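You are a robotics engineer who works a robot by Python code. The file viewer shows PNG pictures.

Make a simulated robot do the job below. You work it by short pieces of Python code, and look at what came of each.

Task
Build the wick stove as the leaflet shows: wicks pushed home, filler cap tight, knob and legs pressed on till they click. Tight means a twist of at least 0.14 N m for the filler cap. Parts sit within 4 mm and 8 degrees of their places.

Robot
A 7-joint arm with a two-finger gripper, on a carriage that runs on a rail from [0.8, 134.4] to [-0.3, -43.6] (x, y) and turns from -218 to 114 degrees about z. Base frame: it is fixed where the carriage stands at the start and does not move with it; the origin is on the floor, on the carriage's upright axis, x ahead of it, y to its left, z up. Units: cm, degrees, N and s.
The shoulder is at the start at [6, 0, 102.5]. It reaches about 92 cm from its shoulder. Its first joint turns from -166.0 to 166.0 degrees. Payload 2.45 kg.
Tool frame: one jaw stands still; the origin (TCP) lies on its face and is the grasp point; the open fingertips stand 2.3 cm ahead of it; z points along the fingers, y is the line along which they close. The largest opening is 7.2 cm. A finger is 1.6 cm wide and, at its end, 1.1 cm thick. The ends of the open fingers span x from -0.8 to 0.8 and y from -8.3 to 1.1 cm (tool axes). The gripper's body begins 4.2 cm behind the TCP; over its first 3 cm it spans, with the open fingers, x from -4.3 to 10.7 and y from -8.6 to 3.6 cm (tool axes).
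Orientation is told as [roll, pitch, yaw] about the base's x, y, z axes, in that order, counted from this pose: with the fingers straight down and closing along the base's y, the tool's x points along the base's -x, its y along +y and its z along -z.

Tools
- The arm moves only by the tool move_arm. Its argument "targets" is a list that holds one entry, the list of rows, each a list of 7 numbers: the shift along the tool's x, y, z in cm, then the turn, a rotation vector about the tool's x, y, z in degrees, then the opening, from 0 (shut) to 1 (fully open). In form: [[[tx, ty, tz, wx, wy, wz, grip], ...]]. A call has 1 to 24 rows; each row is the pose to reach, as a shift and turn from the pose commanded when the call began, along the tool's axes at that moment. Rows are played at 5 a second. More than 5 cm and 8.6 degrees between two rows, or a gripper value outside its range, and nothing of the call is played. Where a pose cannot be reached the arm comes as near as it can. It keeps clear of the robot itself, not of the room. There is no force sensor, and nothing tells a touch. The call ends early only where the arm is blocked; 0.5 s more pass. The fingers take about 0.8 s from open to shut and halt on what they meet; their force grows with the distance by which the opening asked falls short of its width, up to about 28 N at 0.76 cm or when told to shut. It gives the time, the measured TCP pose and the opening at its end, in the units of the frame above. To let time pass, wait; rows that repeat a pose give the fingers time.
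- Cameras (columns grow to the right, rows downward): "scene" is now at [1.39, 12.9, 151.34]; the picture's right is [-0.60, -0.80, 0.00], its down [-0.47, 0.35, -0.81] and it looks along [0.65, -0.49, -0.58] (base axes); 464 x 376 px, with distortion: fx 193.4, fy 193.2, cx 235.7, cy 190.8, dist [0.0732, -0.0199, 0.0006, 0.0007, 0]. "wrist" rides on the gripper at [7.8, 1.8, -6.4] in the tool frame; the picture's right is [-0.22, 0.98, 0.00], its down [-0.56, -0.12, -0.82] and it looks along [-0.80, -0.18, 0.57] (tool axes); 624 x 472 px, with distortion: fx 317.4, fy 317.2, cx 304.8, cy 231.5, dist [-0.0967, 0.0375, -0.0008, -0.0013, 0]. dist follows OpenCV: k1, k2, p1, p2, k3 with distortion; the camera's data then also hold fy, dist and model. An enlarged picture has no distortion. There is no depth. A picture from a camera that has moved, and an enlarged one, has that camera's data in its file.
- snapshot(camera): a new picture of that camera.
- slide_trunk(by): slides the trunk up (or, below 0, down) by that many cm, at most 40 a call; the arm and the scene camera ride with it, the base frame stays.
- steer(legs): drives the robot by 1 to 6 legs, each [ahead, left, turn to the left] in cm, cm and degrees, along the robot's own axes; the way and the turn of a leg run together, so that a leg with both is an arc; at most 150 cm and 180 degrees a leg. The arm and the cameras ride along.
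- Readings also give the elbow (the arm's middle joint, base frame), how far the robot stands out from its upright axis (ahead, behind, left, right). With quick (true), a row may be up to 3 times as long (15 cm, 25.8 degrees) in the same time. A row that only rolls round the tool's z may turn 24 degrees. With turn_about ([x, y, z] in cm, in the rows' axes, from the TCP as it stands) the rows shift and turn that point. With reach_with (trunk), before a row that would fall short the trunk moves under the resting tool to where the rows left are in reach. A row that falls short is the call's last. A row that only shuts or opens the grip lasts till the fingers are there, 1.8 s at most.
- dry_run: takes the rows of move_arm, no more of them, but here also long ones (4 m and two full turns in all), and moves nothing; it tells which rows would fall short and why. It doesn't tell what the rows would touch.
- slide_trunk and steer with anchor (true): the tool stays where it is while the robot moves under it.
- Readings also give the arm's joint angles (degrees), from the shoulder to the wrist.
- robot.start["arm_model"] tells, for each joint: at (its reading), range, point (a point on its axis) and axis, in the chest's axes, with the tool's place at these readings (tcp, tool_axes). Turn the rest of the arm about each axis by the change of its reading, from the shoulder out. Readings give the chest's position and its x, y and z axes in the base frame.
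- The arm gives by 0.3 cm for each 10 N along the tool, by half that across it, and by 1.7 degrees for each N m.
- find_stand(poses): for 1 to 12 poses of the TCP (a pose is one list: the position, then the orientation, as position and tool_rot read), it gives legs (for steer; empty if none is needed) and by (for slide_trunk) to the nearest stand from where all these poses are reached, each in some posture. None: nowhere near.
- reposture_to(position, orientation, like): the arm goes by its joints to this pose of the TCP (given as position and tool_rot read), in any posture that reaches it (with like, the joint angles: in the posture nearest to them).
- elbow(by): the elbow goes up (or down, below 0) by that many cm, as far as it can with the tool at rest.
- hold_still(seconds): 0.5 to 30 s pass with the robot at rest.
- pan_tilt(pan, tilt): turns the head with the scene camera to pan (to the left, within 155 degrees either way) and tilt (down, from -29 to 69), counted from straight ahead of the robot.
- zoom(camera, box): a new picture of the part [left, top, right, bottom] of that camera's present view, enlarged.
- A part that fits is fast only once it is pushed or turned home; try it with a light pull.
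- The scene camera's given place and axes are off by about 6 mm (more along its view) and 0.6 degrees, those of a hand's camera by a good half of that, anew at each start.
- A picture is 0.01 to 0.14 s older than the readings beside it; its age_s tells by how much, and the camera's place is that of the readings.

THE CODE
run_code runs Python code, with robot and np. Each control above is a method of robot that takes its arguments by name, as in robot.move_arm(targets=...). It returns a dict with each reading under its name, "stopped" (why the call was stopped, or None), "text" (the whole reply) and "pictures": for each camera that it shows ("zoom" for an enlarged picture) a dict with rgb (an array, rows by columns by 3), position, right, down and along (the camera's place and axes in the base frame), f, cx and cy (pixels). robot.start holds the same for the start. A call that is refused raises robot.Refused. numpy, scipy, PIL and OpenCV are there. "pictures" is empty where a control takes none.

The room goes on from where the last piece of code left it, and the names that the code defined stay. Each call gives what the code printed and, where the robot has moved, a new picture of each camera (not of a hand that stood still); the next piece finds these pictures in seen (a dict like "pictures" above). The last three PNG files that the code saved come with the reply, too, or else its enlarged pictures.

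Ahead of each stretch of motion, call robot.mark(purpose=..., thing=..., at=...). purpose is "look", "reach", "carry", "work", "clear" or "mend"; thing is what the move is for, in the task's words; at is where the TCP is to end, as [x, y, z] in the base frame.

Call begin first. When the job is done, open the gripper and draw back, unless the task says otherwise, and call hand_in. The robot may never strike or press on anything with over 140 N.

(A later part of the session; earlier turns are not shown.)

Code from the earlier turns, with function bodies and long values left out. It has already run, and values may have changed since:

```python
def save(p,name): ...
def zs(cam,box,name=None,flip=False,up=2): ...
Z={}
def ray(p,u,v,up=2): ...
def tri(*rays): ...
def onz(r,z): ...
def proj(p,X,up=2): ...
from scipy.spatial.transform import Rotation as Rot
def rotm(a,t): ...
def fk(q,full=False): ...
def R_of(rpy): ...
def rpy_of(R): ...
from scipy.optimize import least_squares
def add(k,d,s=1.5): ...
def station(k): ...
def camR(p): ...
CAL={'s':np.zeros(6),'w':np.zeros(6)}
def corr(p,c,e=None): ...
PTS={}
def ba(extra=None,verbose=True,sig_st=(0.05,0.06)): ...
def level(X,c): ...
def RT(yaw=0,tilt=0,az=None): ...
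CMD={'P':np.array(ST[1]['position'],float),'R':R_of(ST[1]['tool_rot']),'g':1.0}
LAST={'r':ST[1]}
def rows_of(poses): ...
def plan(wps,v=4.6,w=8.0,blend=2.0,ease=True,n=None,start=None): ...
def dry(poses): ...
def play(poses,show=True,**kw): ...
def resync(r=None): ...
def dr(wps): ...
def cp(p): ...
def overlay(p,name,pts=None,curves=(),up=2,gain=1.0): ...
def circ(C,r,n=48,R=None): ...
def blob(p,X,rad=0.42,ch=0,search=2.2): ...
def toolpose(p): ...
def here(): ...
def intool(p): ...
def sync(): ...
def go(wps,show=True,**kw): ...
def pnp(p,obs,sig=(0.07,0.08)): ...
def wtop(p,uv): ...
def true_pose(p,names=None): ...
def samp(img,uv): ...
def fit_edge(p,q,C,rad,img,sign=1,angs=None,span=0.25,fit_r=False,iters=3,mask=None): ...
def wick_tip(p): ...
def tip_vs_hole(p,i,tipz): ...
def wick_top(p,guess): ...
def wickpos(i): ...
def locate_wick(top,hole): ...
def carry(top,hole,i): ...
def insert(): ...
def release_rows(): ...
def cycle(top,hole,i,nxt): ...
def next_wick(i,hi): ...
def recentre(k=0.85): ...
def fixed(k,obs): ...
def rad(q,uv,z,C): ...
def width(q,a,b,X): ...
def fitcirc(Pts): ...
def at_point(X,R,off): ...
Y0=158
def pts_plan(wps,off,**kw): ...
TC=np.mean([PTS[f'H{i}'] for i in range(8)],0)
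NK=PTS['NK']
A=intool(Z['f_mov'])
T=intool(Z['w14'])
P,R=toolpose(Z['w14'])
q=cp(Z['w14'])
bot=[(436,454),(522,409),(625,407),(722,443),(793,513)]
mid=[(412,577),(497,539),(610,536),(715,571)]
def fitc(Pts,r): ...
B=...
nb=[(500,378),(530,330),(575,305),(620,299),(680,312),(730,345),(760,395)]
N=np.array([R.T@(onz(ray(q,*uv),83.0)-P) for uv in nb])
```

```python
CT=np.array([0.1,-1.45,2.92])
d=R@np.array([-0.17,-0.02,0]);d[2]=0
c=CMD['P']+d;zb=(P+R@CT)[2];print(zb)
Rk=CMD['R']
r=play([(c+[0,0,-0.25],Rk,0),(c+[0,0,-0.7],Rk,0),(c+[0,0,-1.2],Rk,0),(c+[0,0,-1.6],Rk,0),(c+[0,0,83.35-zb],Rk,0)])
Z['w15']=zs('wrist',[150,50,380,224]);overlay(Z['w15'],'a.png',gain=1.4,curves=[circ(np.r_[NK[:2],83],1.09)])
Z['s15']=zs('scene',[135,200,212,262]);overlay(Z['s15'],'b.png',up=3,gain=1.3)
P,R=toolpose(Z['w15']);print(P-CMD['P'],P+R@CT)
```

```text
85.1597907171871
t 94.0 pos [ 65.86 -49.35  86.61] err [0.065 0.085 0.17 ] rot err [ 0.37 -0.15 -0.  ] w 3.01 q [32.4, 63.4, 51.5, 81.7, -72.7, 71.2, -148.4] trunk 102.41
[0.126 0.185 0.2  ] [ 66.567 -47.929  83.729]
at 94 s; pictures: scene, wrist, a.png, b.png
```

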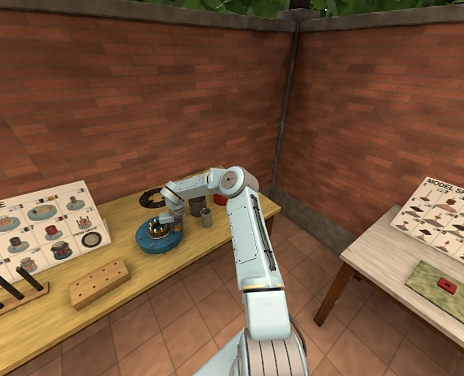

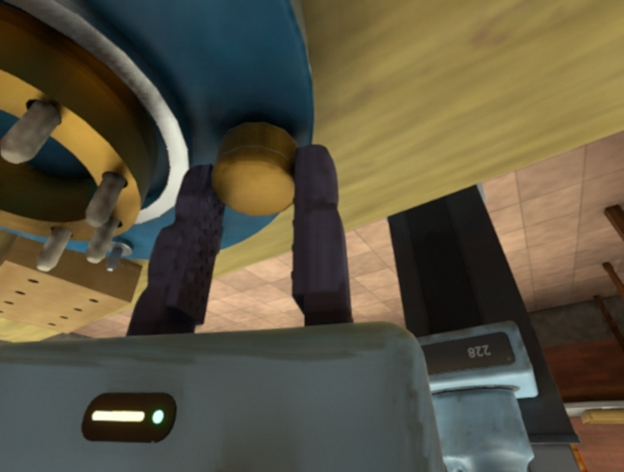

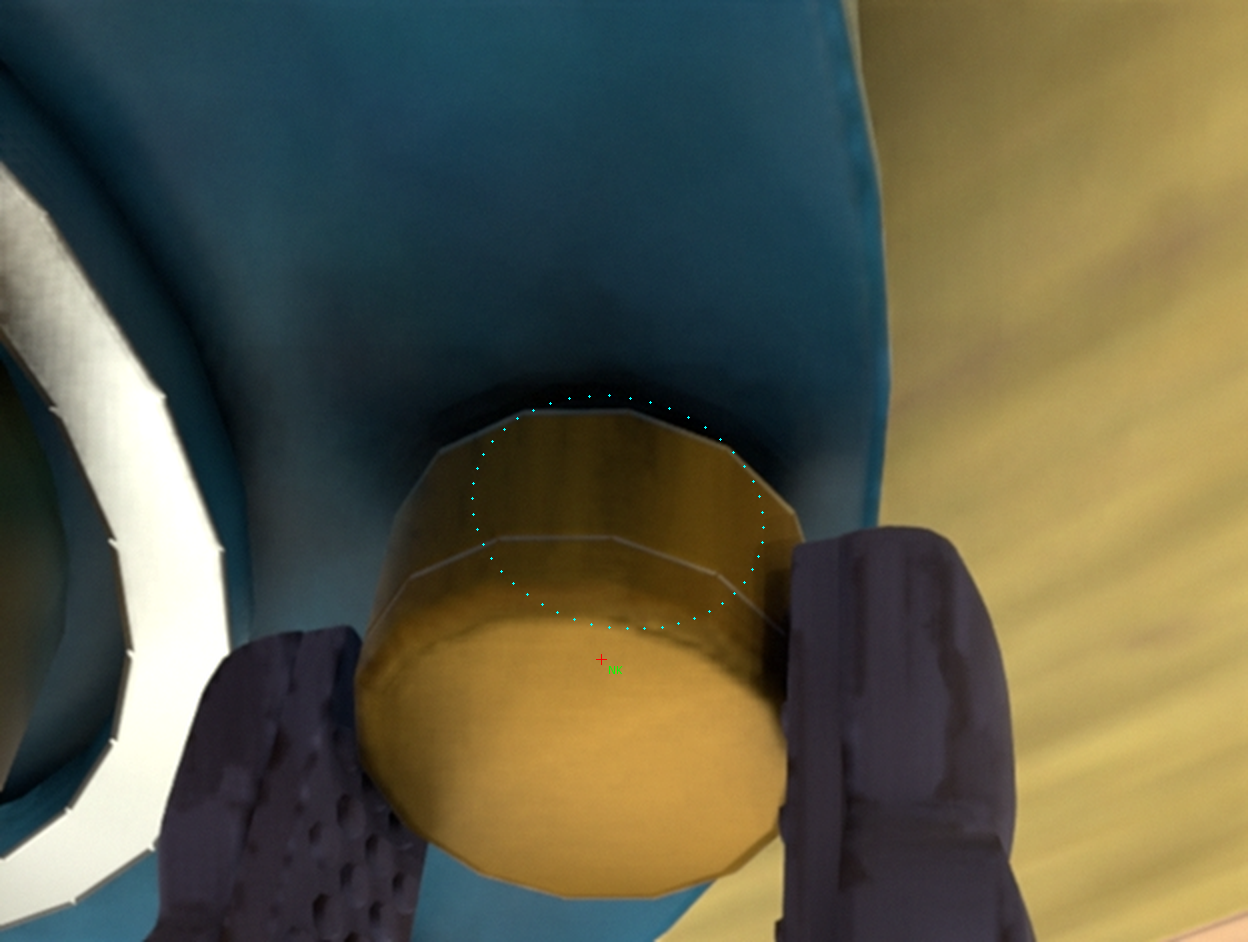

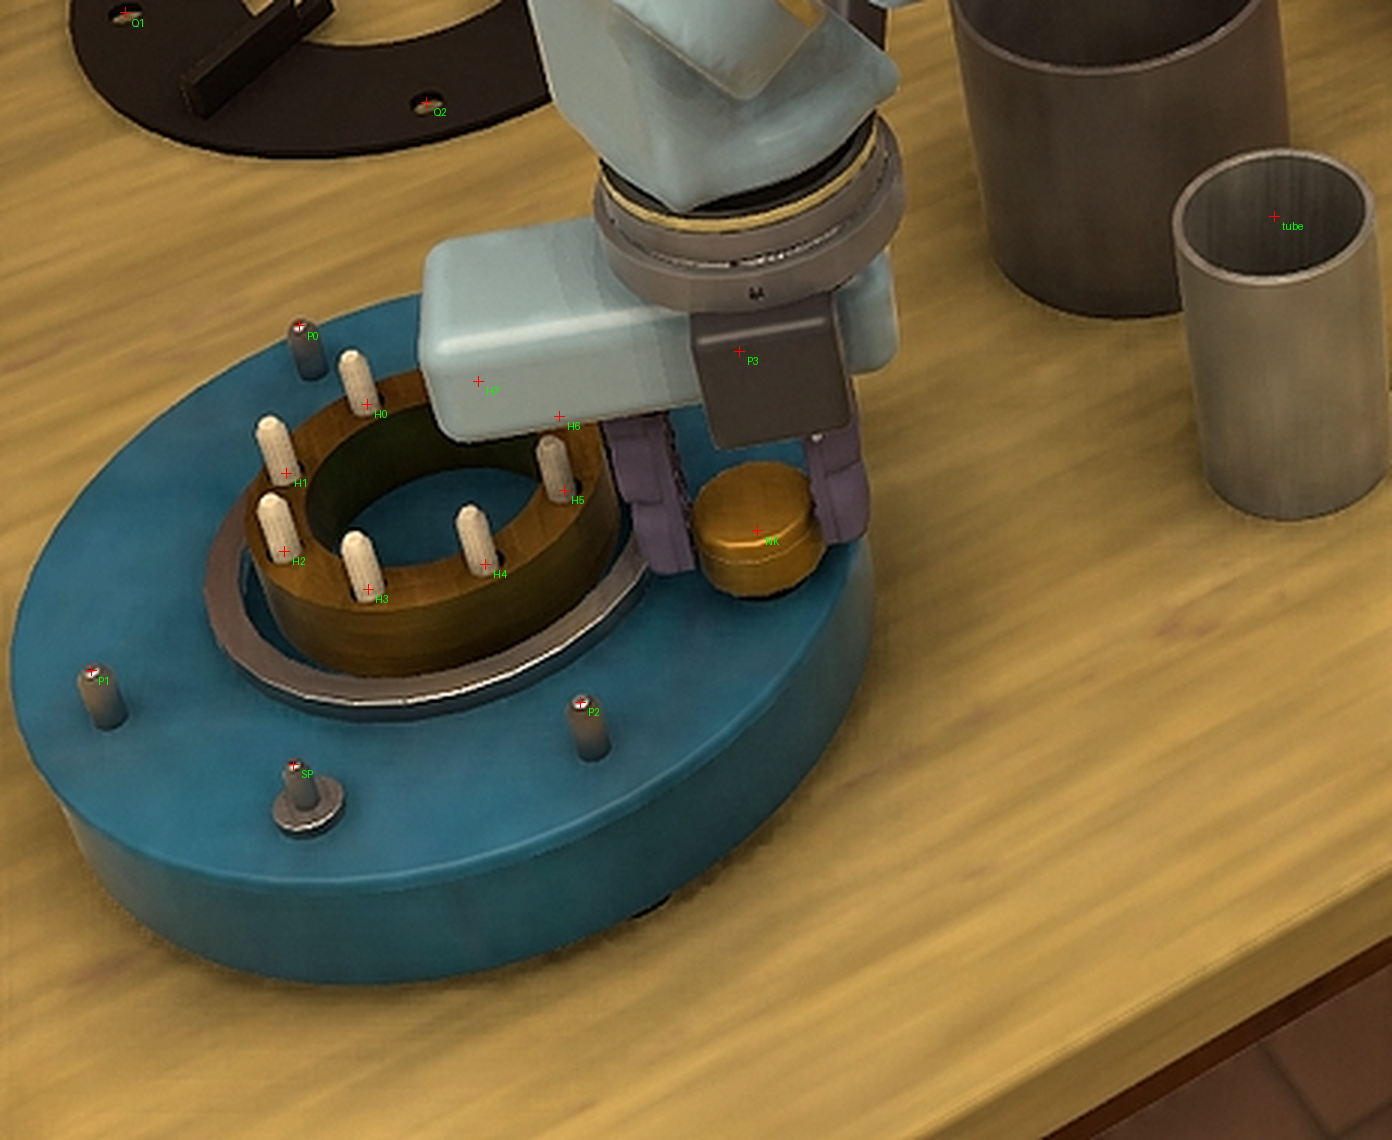

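```python
CC=np.array([66.47,-48.03,0.]);CT=np.array([0.08,-1.45,2.92])
SC={'yaw':Y0,'z':(CMD['P']+CMD['R']@CT)[2]};print(SC,CMD['P']+CMD['R']@CT)
def screw(dyaw,z,g,step=14):
    n=int(np.ceil(abs(dyaw)/step));sp=np.ones(n+1 if n>3 else n)
    if n>3: sp[0]=sp[-1]=0.5
    f=np.cumsum(sp)/sp.sum();poses=[];rows=[]
    X0=CMD['P']+CMD['R']@CT
    for t in f:
        Rn=RT(SC['yaw']+dyaw*t);X=np.r_[CC[:2],SC['z']+(z-SC['z'])*t];poses.append((X-Rn@CT,Rn,g))
        rows.append([float(v) for v in np.r_[CMD['R'].T@(X-X0),0,0,-dyaw*t,g]])
    try:
        r=robot.move_arm(targets=[rows],turn_about=[float(v) for v in CT])
    except robot.Refused as e:
        print('refused',e);return None
    CMD.update(P=poses[-1][0],R=poses[-1][1],g=g);LAST['r']=r;SC.update(yaw=SC['yaw']+dyaw,z=z)
    P,R=toolpose(r['pictures']['wrist'])
    print('t',r['time_s'],r['stopped'],'cap',P+R@CT,np.array(r['position'])+R_of(r['tool_rot'])@CT,'rot err',np.degrees(Rot.from_matrix(R@CMD['R'].T).as_rotvec()).round(2),'yaw',SC['yaw'],r['tool_rot'],'w',r['gripper_width'],r['joint angles'])
    return r
robot.mark(purpose='work',thing='filler cap',at=[round(float(v),1) for v in np.r_[CC[:2],83.3]-RT(-20)@CT])
r=screw(-176,83.25,0.0)
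if r is None: r=screw(-176,83.25,0.0,step=8)
def capview(k):
    Z['w'+k]=zs('wrist',[150,50,380,224]);overlay(Z['w'+k],'a.png',gain=1.4,curves=[circ(np.r_[NK[:2],83],1.09)])
    Z['s'+k]=zs('scene',[135,200,212,262]);overlay(Z['s'+k],'b.png',up=3,gain=1.3)
capview('16')
```

```text
{'yaw': 158, 'z': np.float64(83.5202092828129)} [ 66.413 -48.121  83.52 ]
refused row 2 steps farther than a row can; nothing moved
Traceback (most recent call last):
  File "code51", line 21, in <module>
    if r is None: r=screw(-176,83.25,0.0,step=8)
                    ~~~~~^^^^^^^^^^^^^^^^^^^^^^^
  File "code51", line 16, in screw
    P,R=toolpose(r['pictures']['wrist'])
                 ~~~~~~~~~~~~~^^^^^^^^^
KeyError: 'wrist'
at 99 s; pictures: scene, wrist
```

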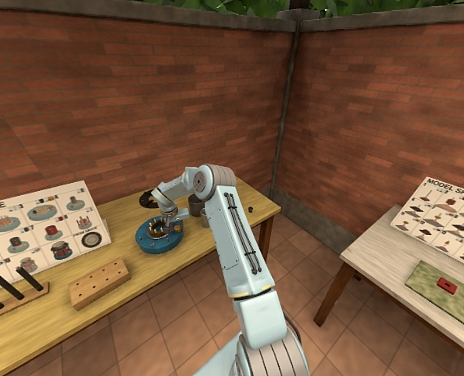

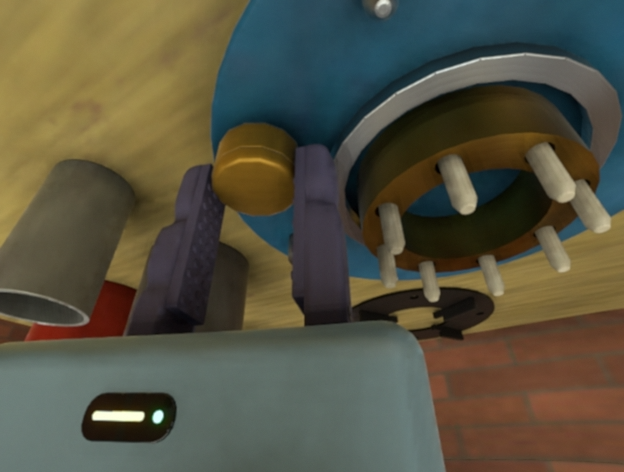

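```python
def report():
    r=LAST['r'];P,R=here()
    print('t',r['time_s'],r['stopped'],'cap',P+R@CT,np.array(r['position'])+R_of(r['tool_rot'])@CT,'rot err',np.degrees(Rot.from_matrix(R@CMD['R'].T).as_rotvec()).round(2),'yaw',SC['yaw'],r['tool_rot'],'w',r['gripper_width'],r['joint angles'])
def screw(dyaw,z,g,step=8):
    n=int(np.ceil(abs(dyaw)/step));sp=np.ones(n+1 if n>3 else n)
    if n>3: sp[0]=sp[-1]=0.5
    f=np.cumsum(sp)/sp.sum();poses=[]
    for t in f:
        Rn=RT(SC['yaw']+dyaw*t);X=np.r_[CC[:2],SC['z']+(z-SC['z'])*t];poses.append((X-Rn@CT,Rn,g))
    play(poses,show=False);SC.update(yaw=SC['yaw']+dyaw,z=z);report()
def capview(k):
    Z['w'+k]=zs('wrist',[150,50,380,224]);overlay(Z['w'+k],'a.png',gain=1.4,curves=[circ(np.r_[NK[:2],83],1.09)])
    Z['s'+k]=zs('scene',[135,200,212,262]);overlay(Z['s'+k],'b.png',up=3,gain=1.3)
report();capview('16')
Z['w16_ring']=zs('wrist',[330,0,624,320]);overlay(Z['w16_ring'],'c.png',gain=1.2)
Z['w16_plate']=zs('wrist',[350,270,500,360]);Z['w16_tube']=zs('wrist',[0,150,200,340])
```

```text
t 99.0 None cap [ 66.652 -47.918  83.6  ] [ 66.613 -47.914  83.645] rot err [-0.14 -0.06  0.01] yaw -18 [-0.2, 0.0, -18.0] w 3.01 [19.0, 57.3, 30.5, 78.6, -49.4, 62.0, 20.5]
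at 99 s; pictures: a.png, b.png, c.png
```

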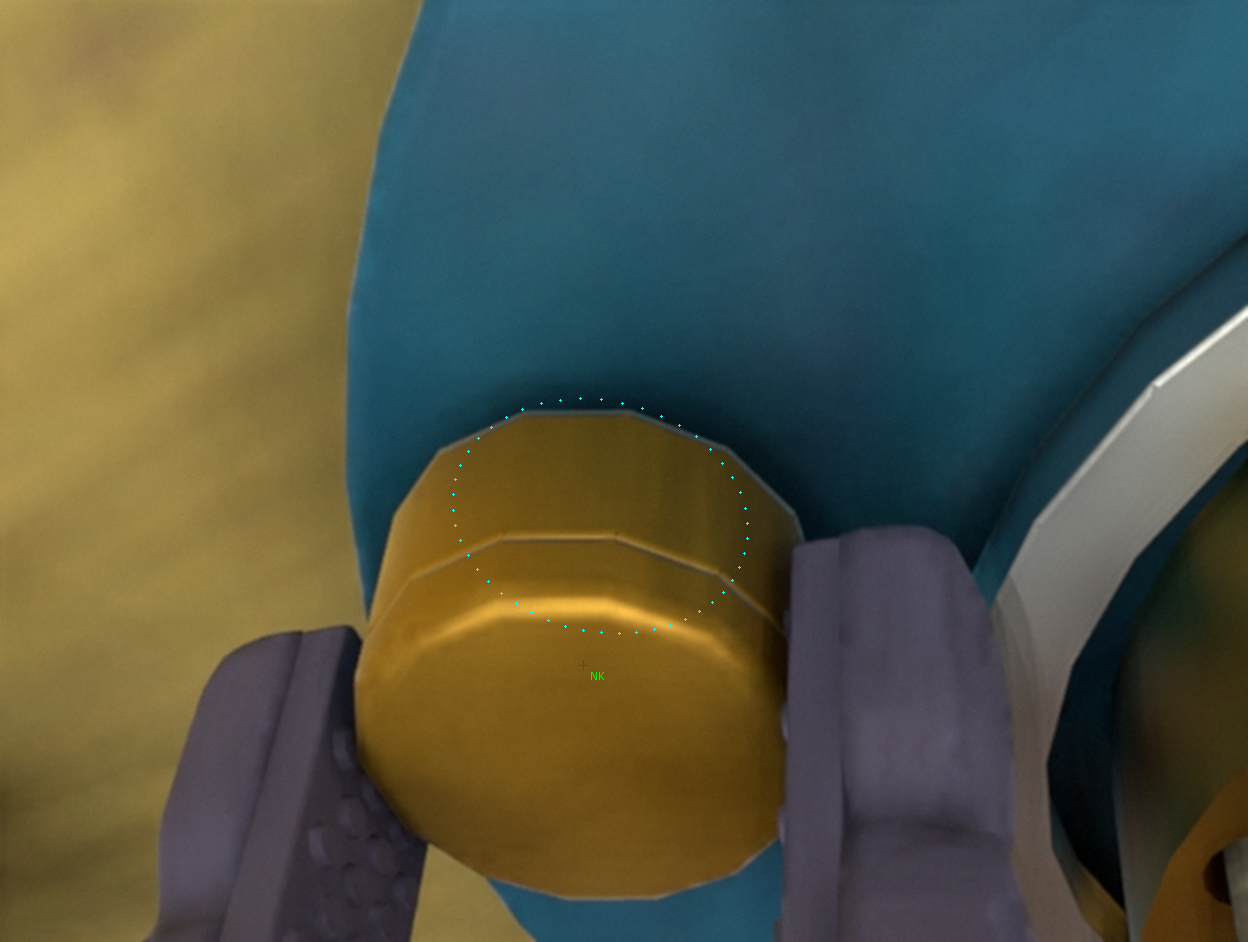

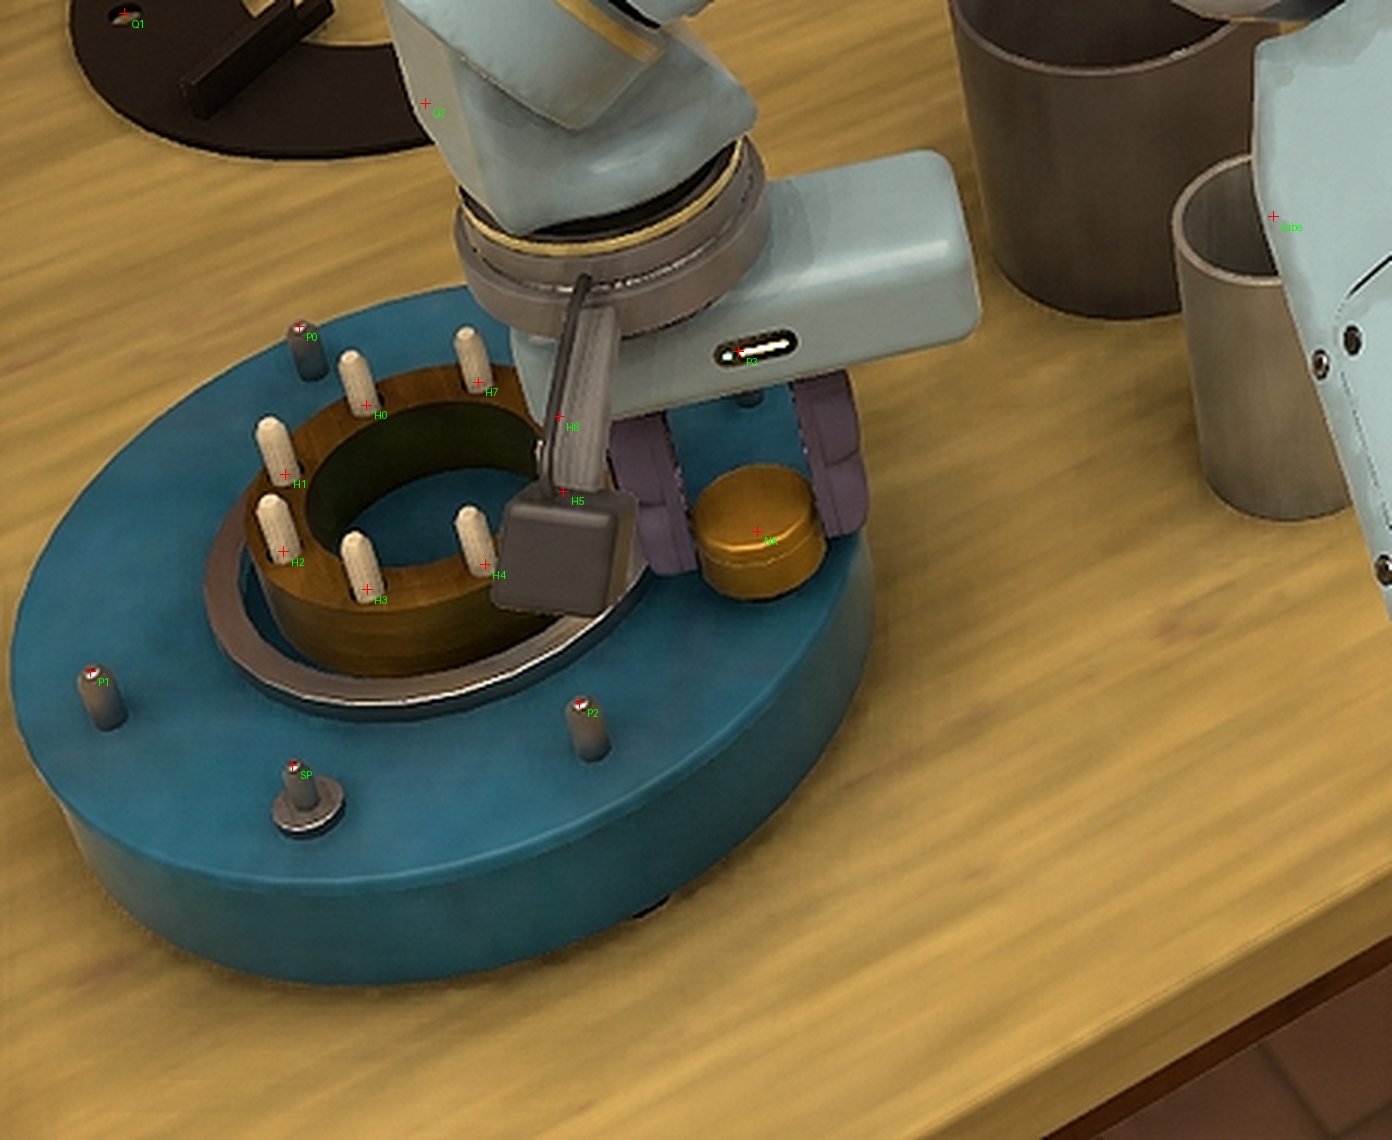

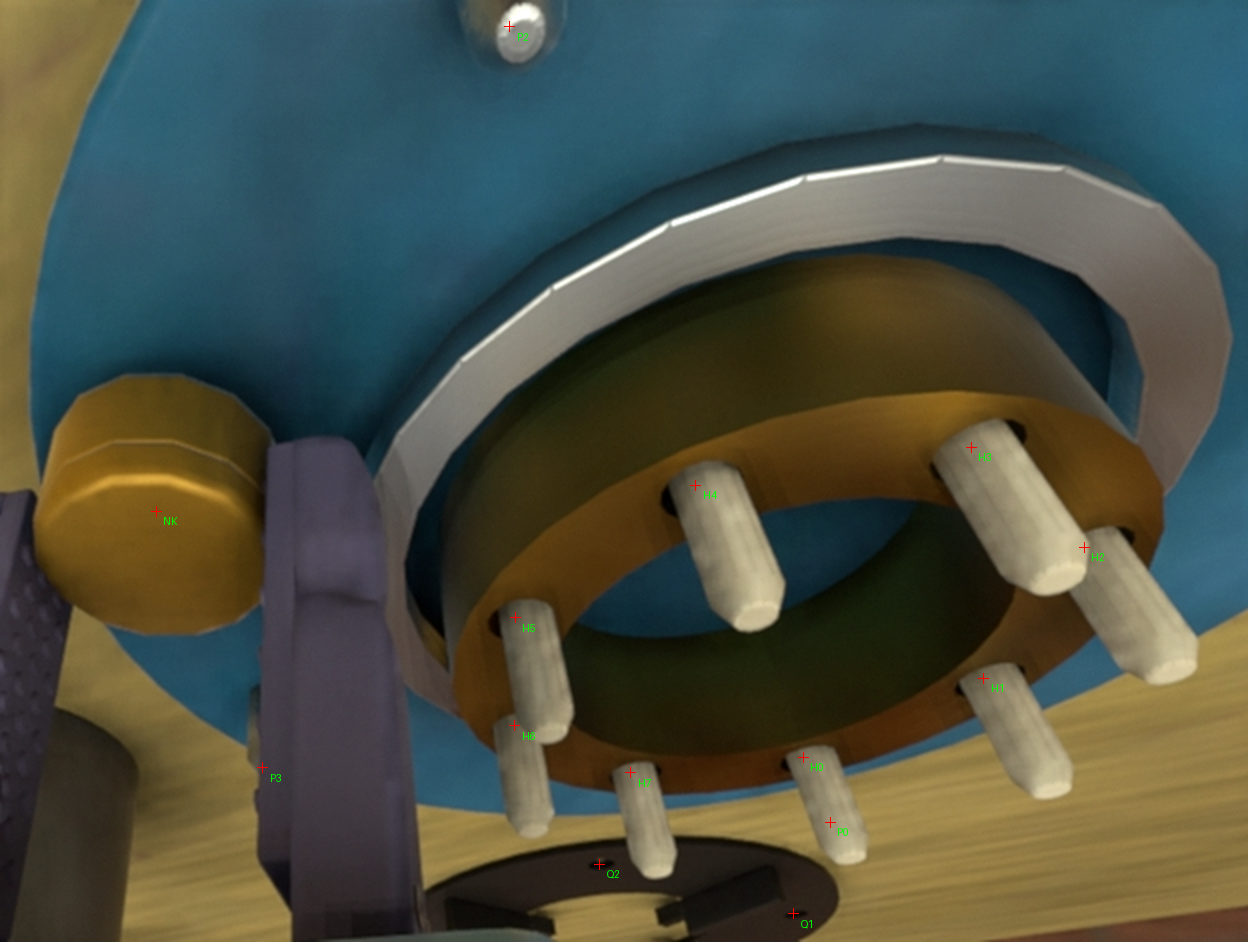

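```python
robot.mark(purpose='work',thing='filler cap',at=[round(float(v),1) for v in np.r_[CC[:2],83.5]-RT(-108)@CT])
screw(-88,83.18,0.0);capview('17')
```

```text
t 101.6 None cap [ 66.694 -47.924  83.513] [ 66.616 -48.003  83.625] rot err [-0.14 -0.36  0.23] yaw -106 [0.2, 0.0, -105.7] w 3.01 [10.8, 55.2, 12.3, 75.9, -28.9, 58.5, 94.4]
at 102 s; pictures: scene, wrist, a.png, b.png
```

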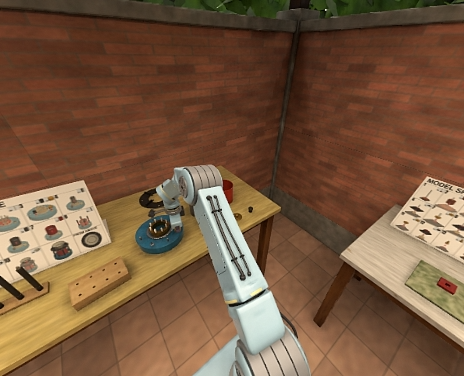

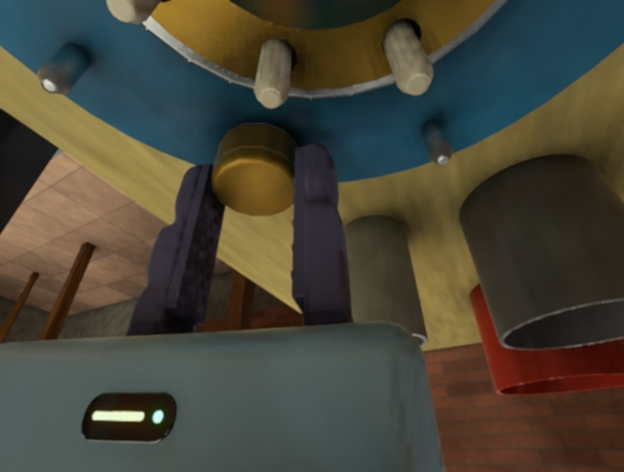

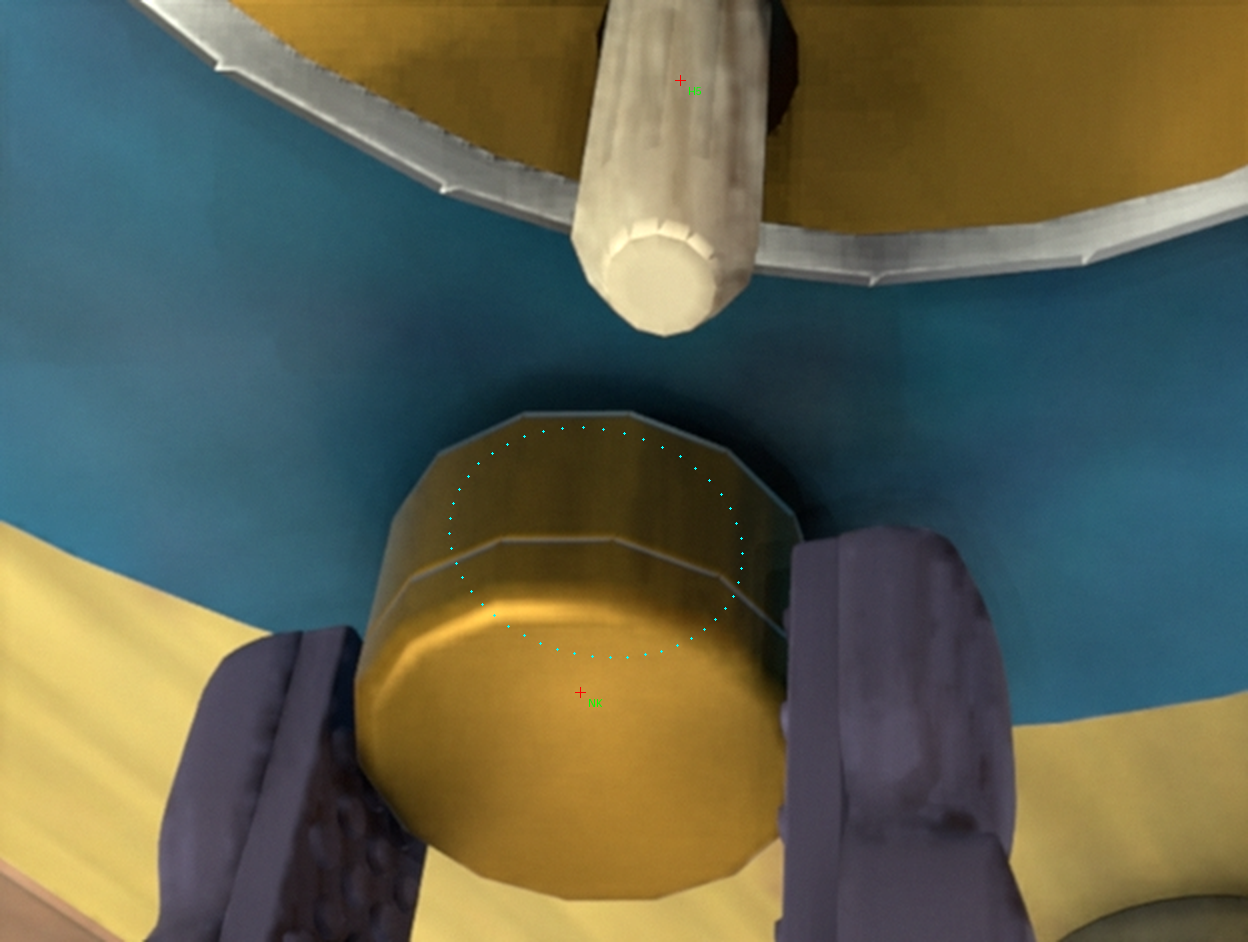

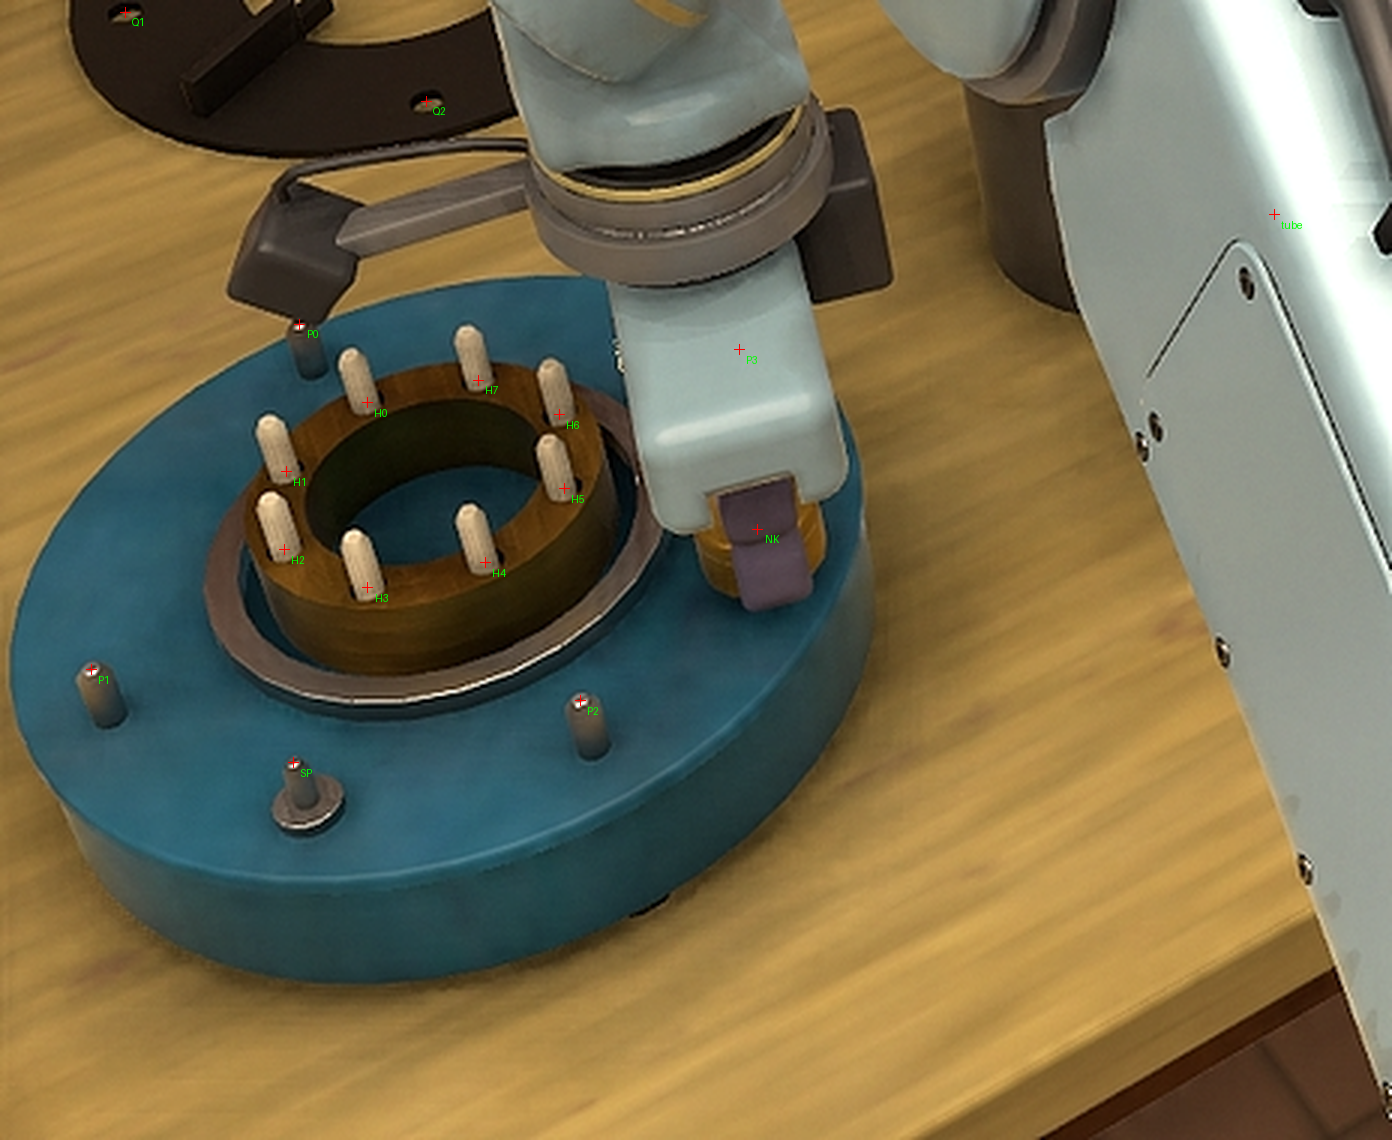

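```python
Z['w17_r']=zs('wrist',[330,140,624,410])
robot.mark(purpose='work',thing='filler cap',at=[round(float(v),1) for v in np.r_[CC[:2],83.5]-RT(-136)@CT])
screw(-30,83.16,0.0);capview('18')
```

```text
t 103.0 None cap [ 66.631 -47.865  83.368] [ 66.608 -48.06   83.627] rot err [ 0.01 -0.08  0.04] yaw -136 [0.1, -0.1, -135.9] w 3.01 [8.0, 54.3, 6.1, 76.9, -22.0, 57.3, 120.0]
at 103 s; pictures: scene, wrist, a.png, b.png
```

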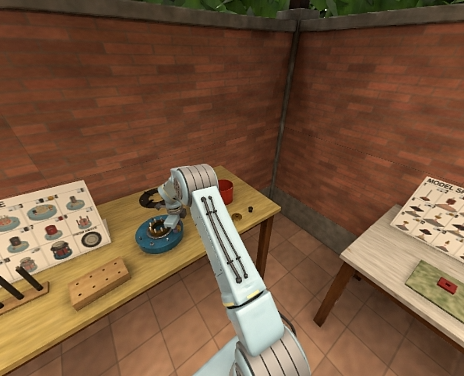

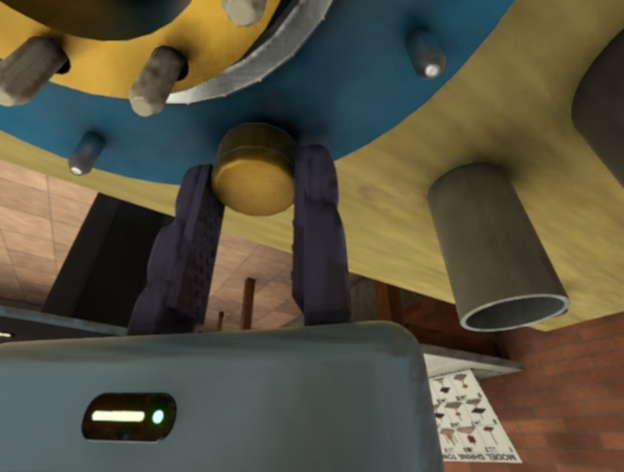

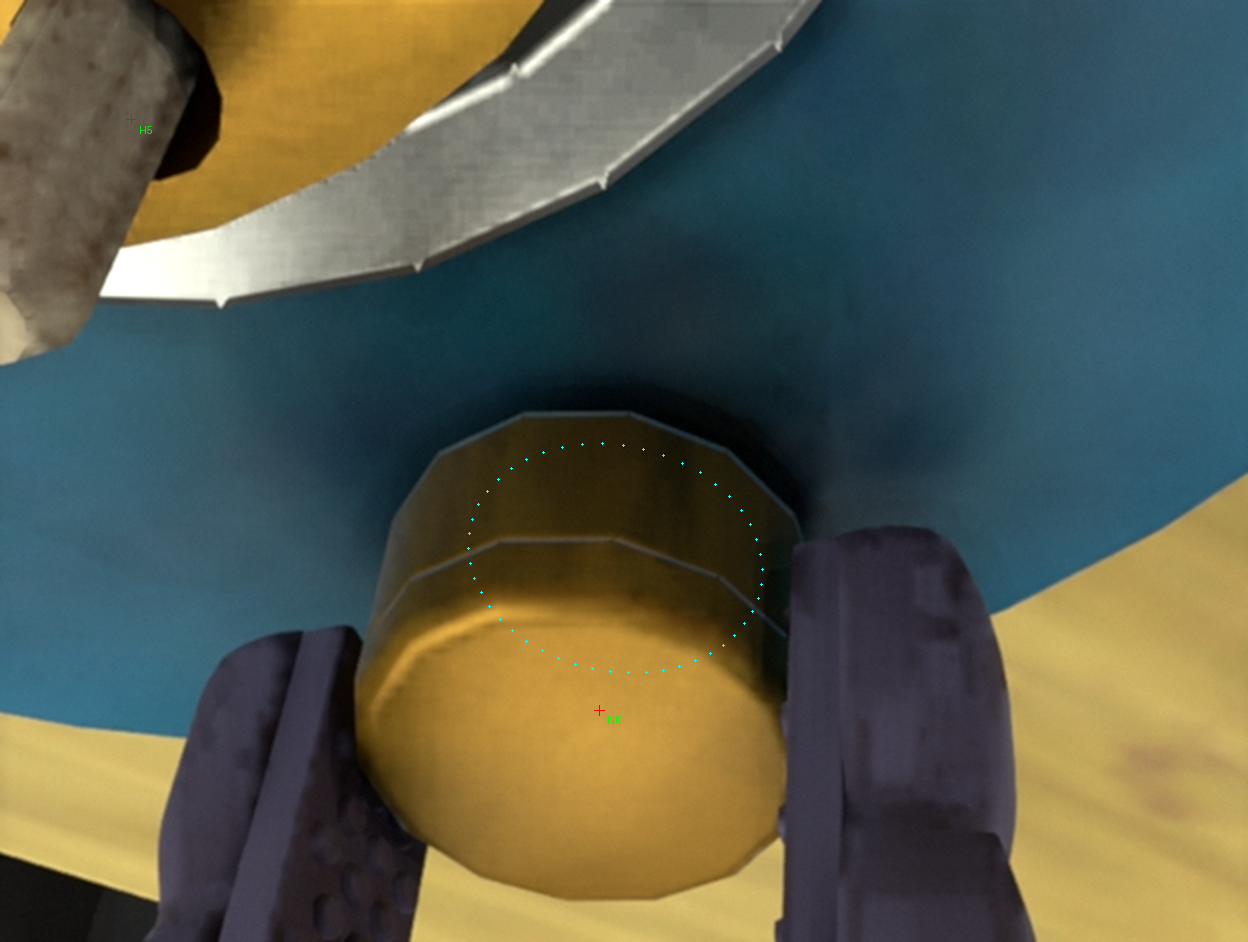

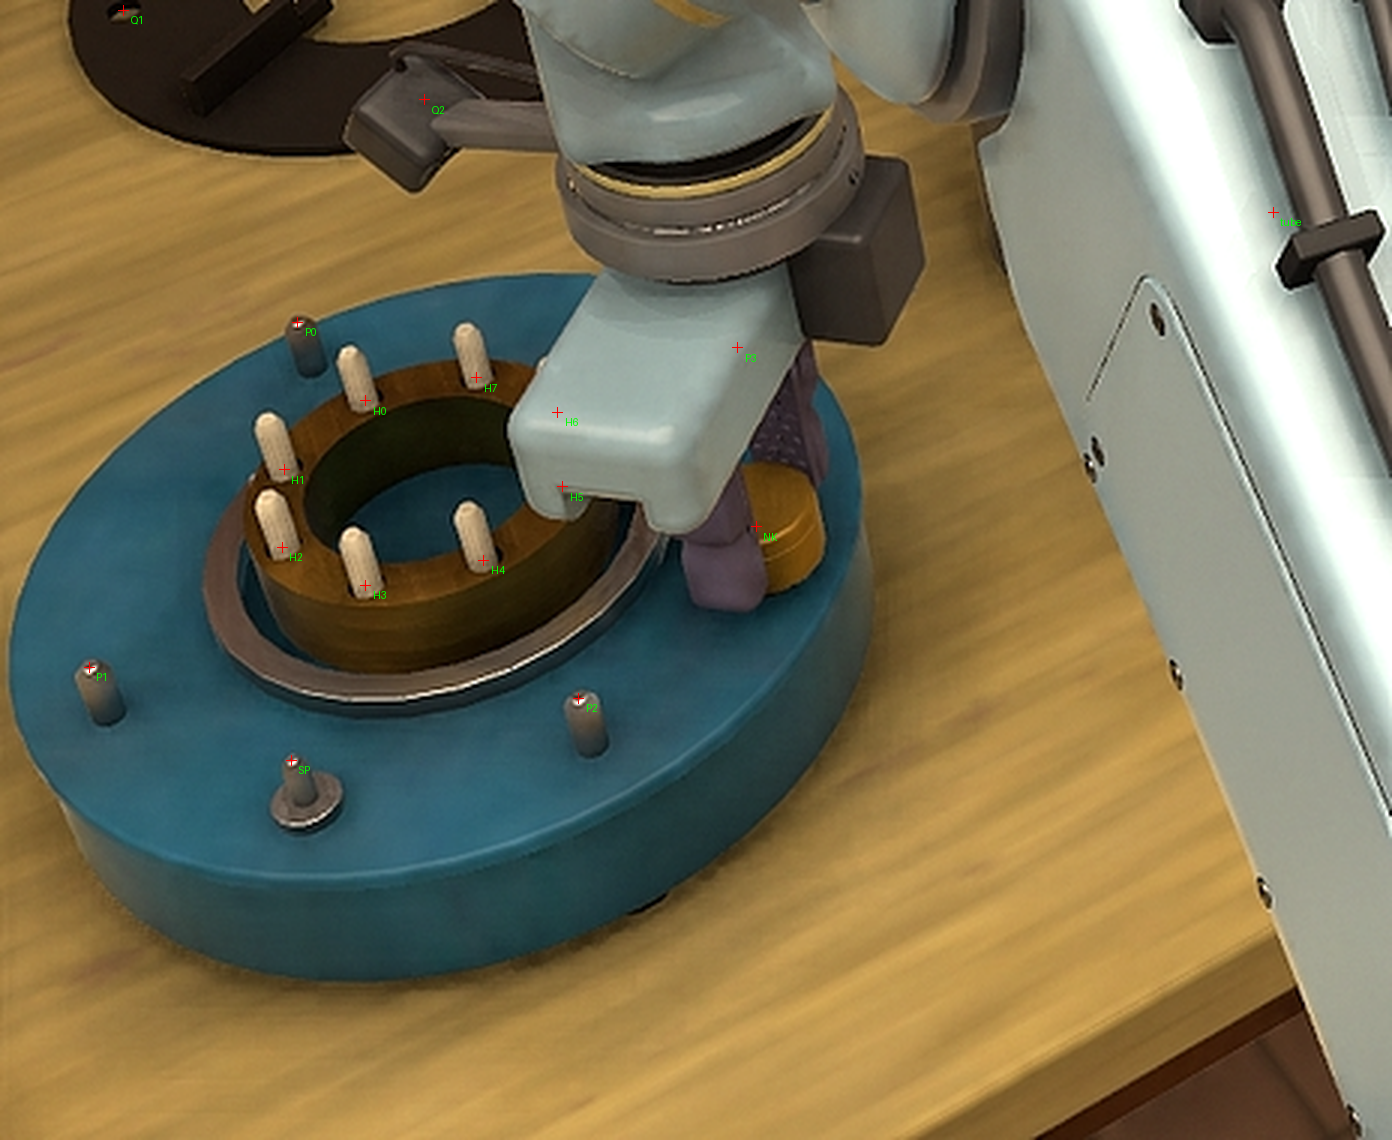

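```python
Z['w18_tube']=zs('wrist',[400,150,624,345])
robot.mark(purpose='work',thing='filler cap',at=[round(float(v),1) for v in np.r_[CC[:2],83.5]-RT(-168)@CT])
screw(-32,83.14,0.0);capview('19')
```

```text
t 104.2 None cap [ 66.588 -47.874  83.448] [ 66.494 -48.147  83.59 ] rot err [-0.1   0.01  0.35] yaw -168 [0.0, -0.1, -167.7] w 3.01 [4.4, 53.5, -1.1, 78.9, -13.6, 55.6, 146.4]
at 104 s; pictures: scene, wrist, a.png, b.png
```

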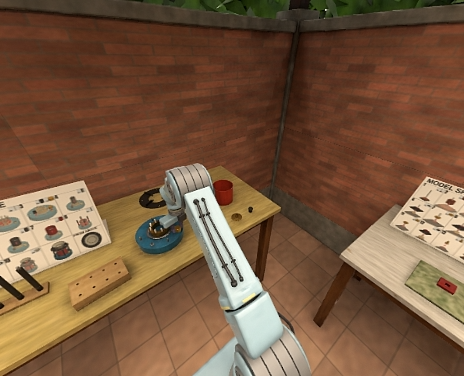

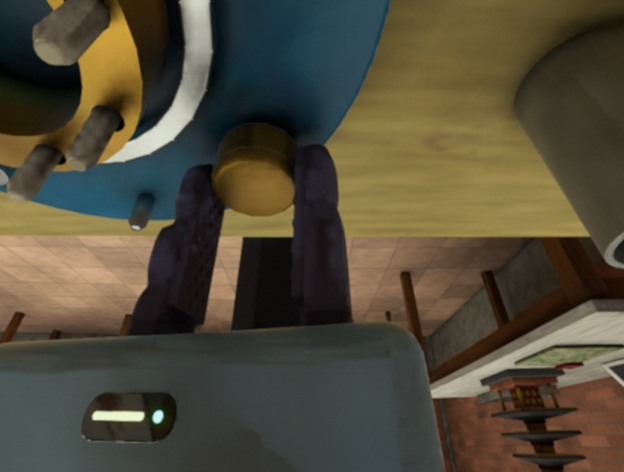

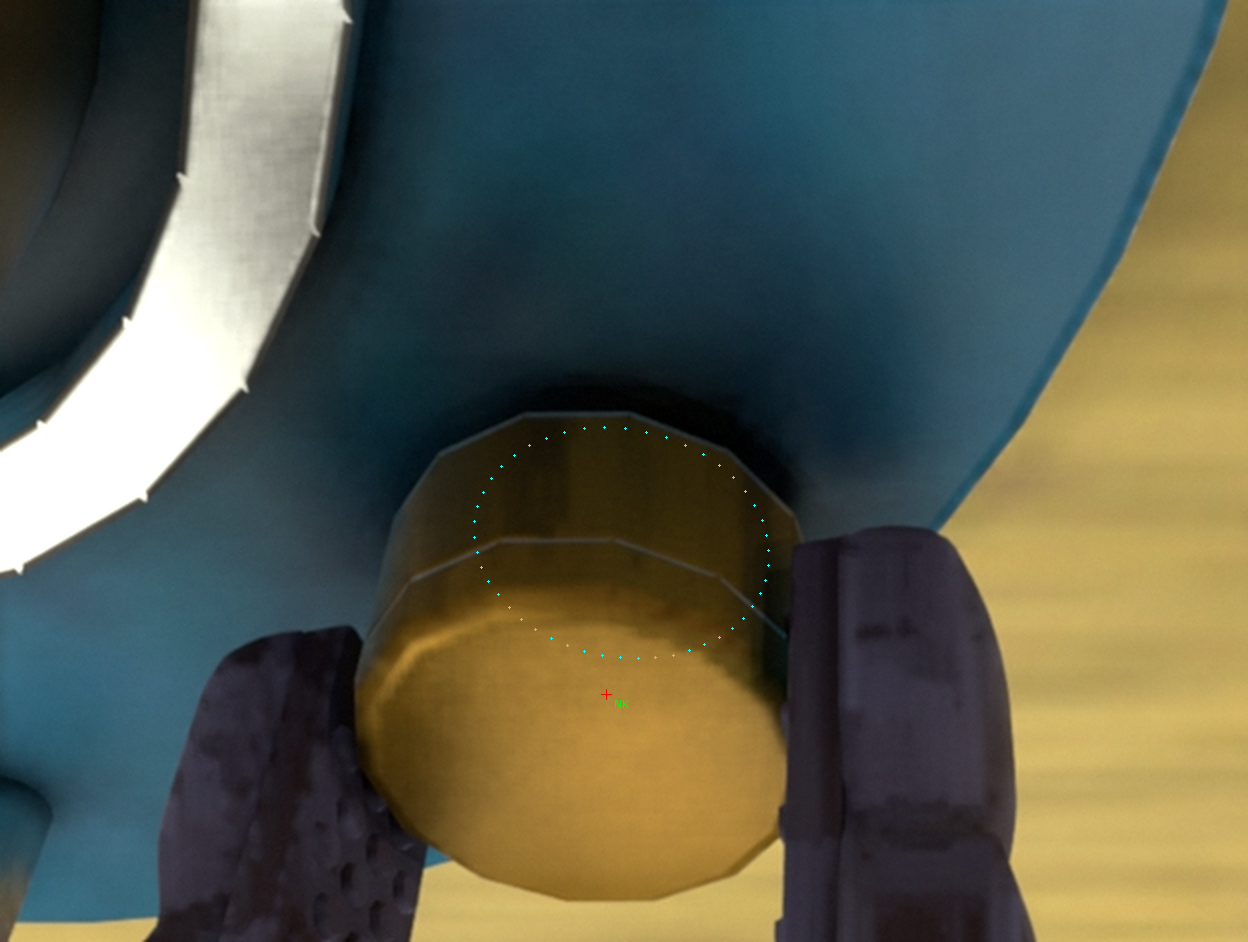

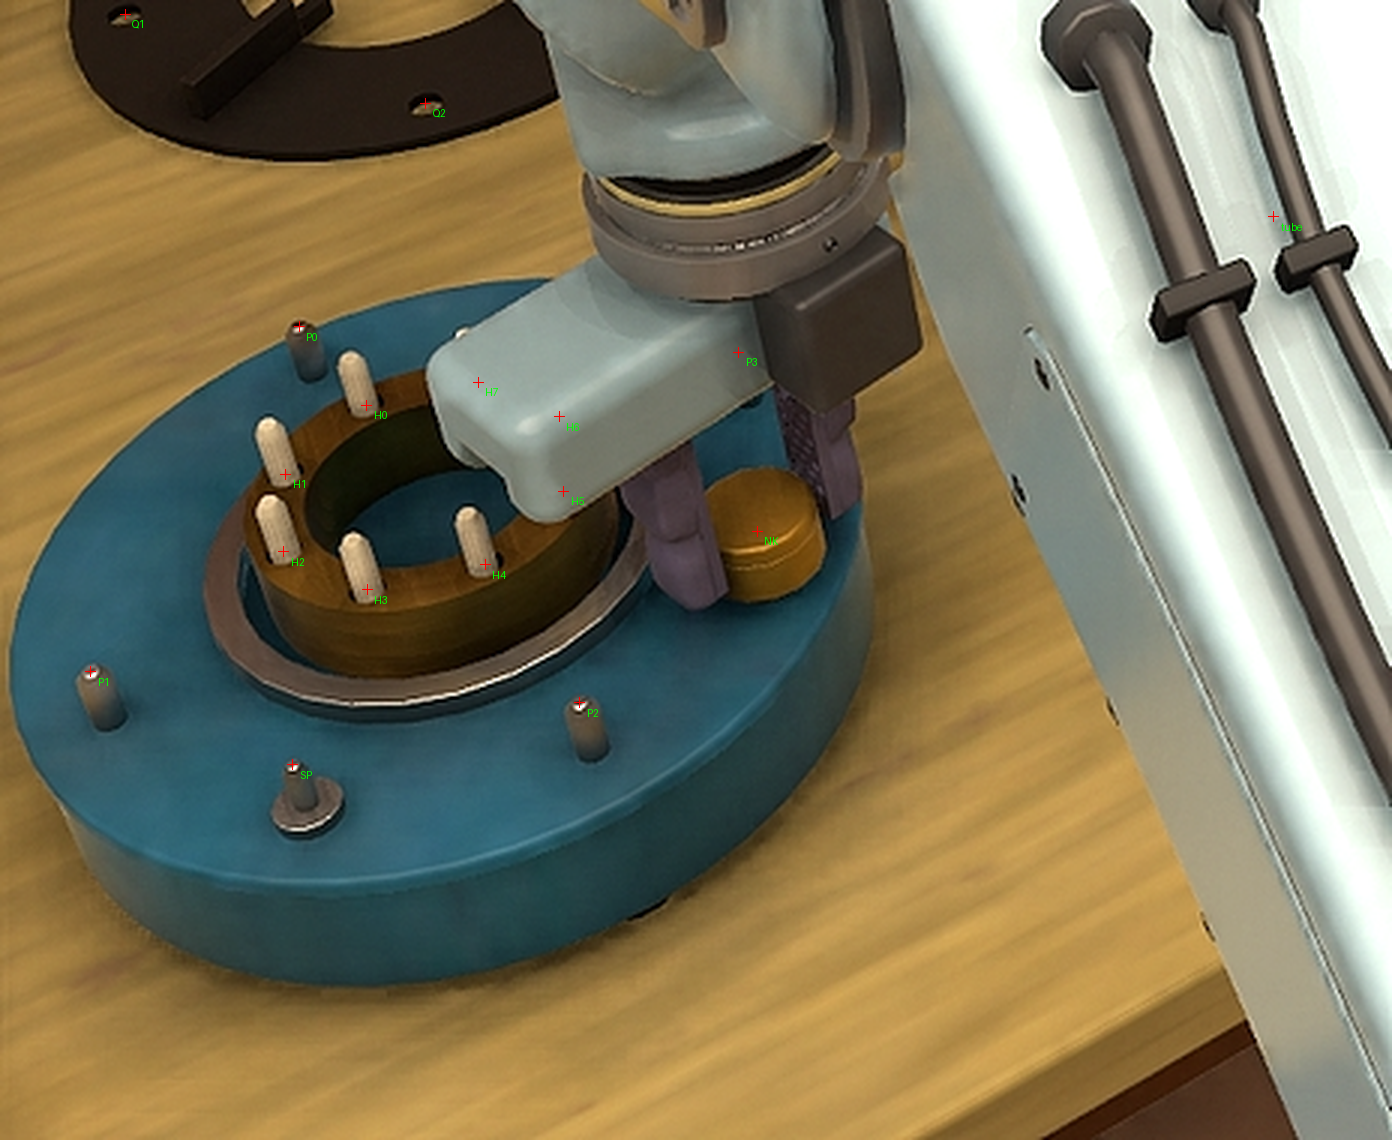

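```python
robot.mark(purpose='work',thing='filler cap',at=[round(float(v),1) for v in np.r_[CC[:2],83.5]-RT(-192)@CT])
screw(-24,83.13,0.0);capview('20')
```

```text
t 105.5 None cap [ 66.58  -47.951  83.559] [ 66.485 -48.101  83.66 ] rot err [ 0.01 -0.18  0.22] yaw -192 [0.0, 0.3, 168.0] w 3.01 [-1.9, 53.3, -12.2, 80.9, -1.1, 54.8, 162.0]
at 105 s; pictures: scene, wrist, a.png, b.png
```

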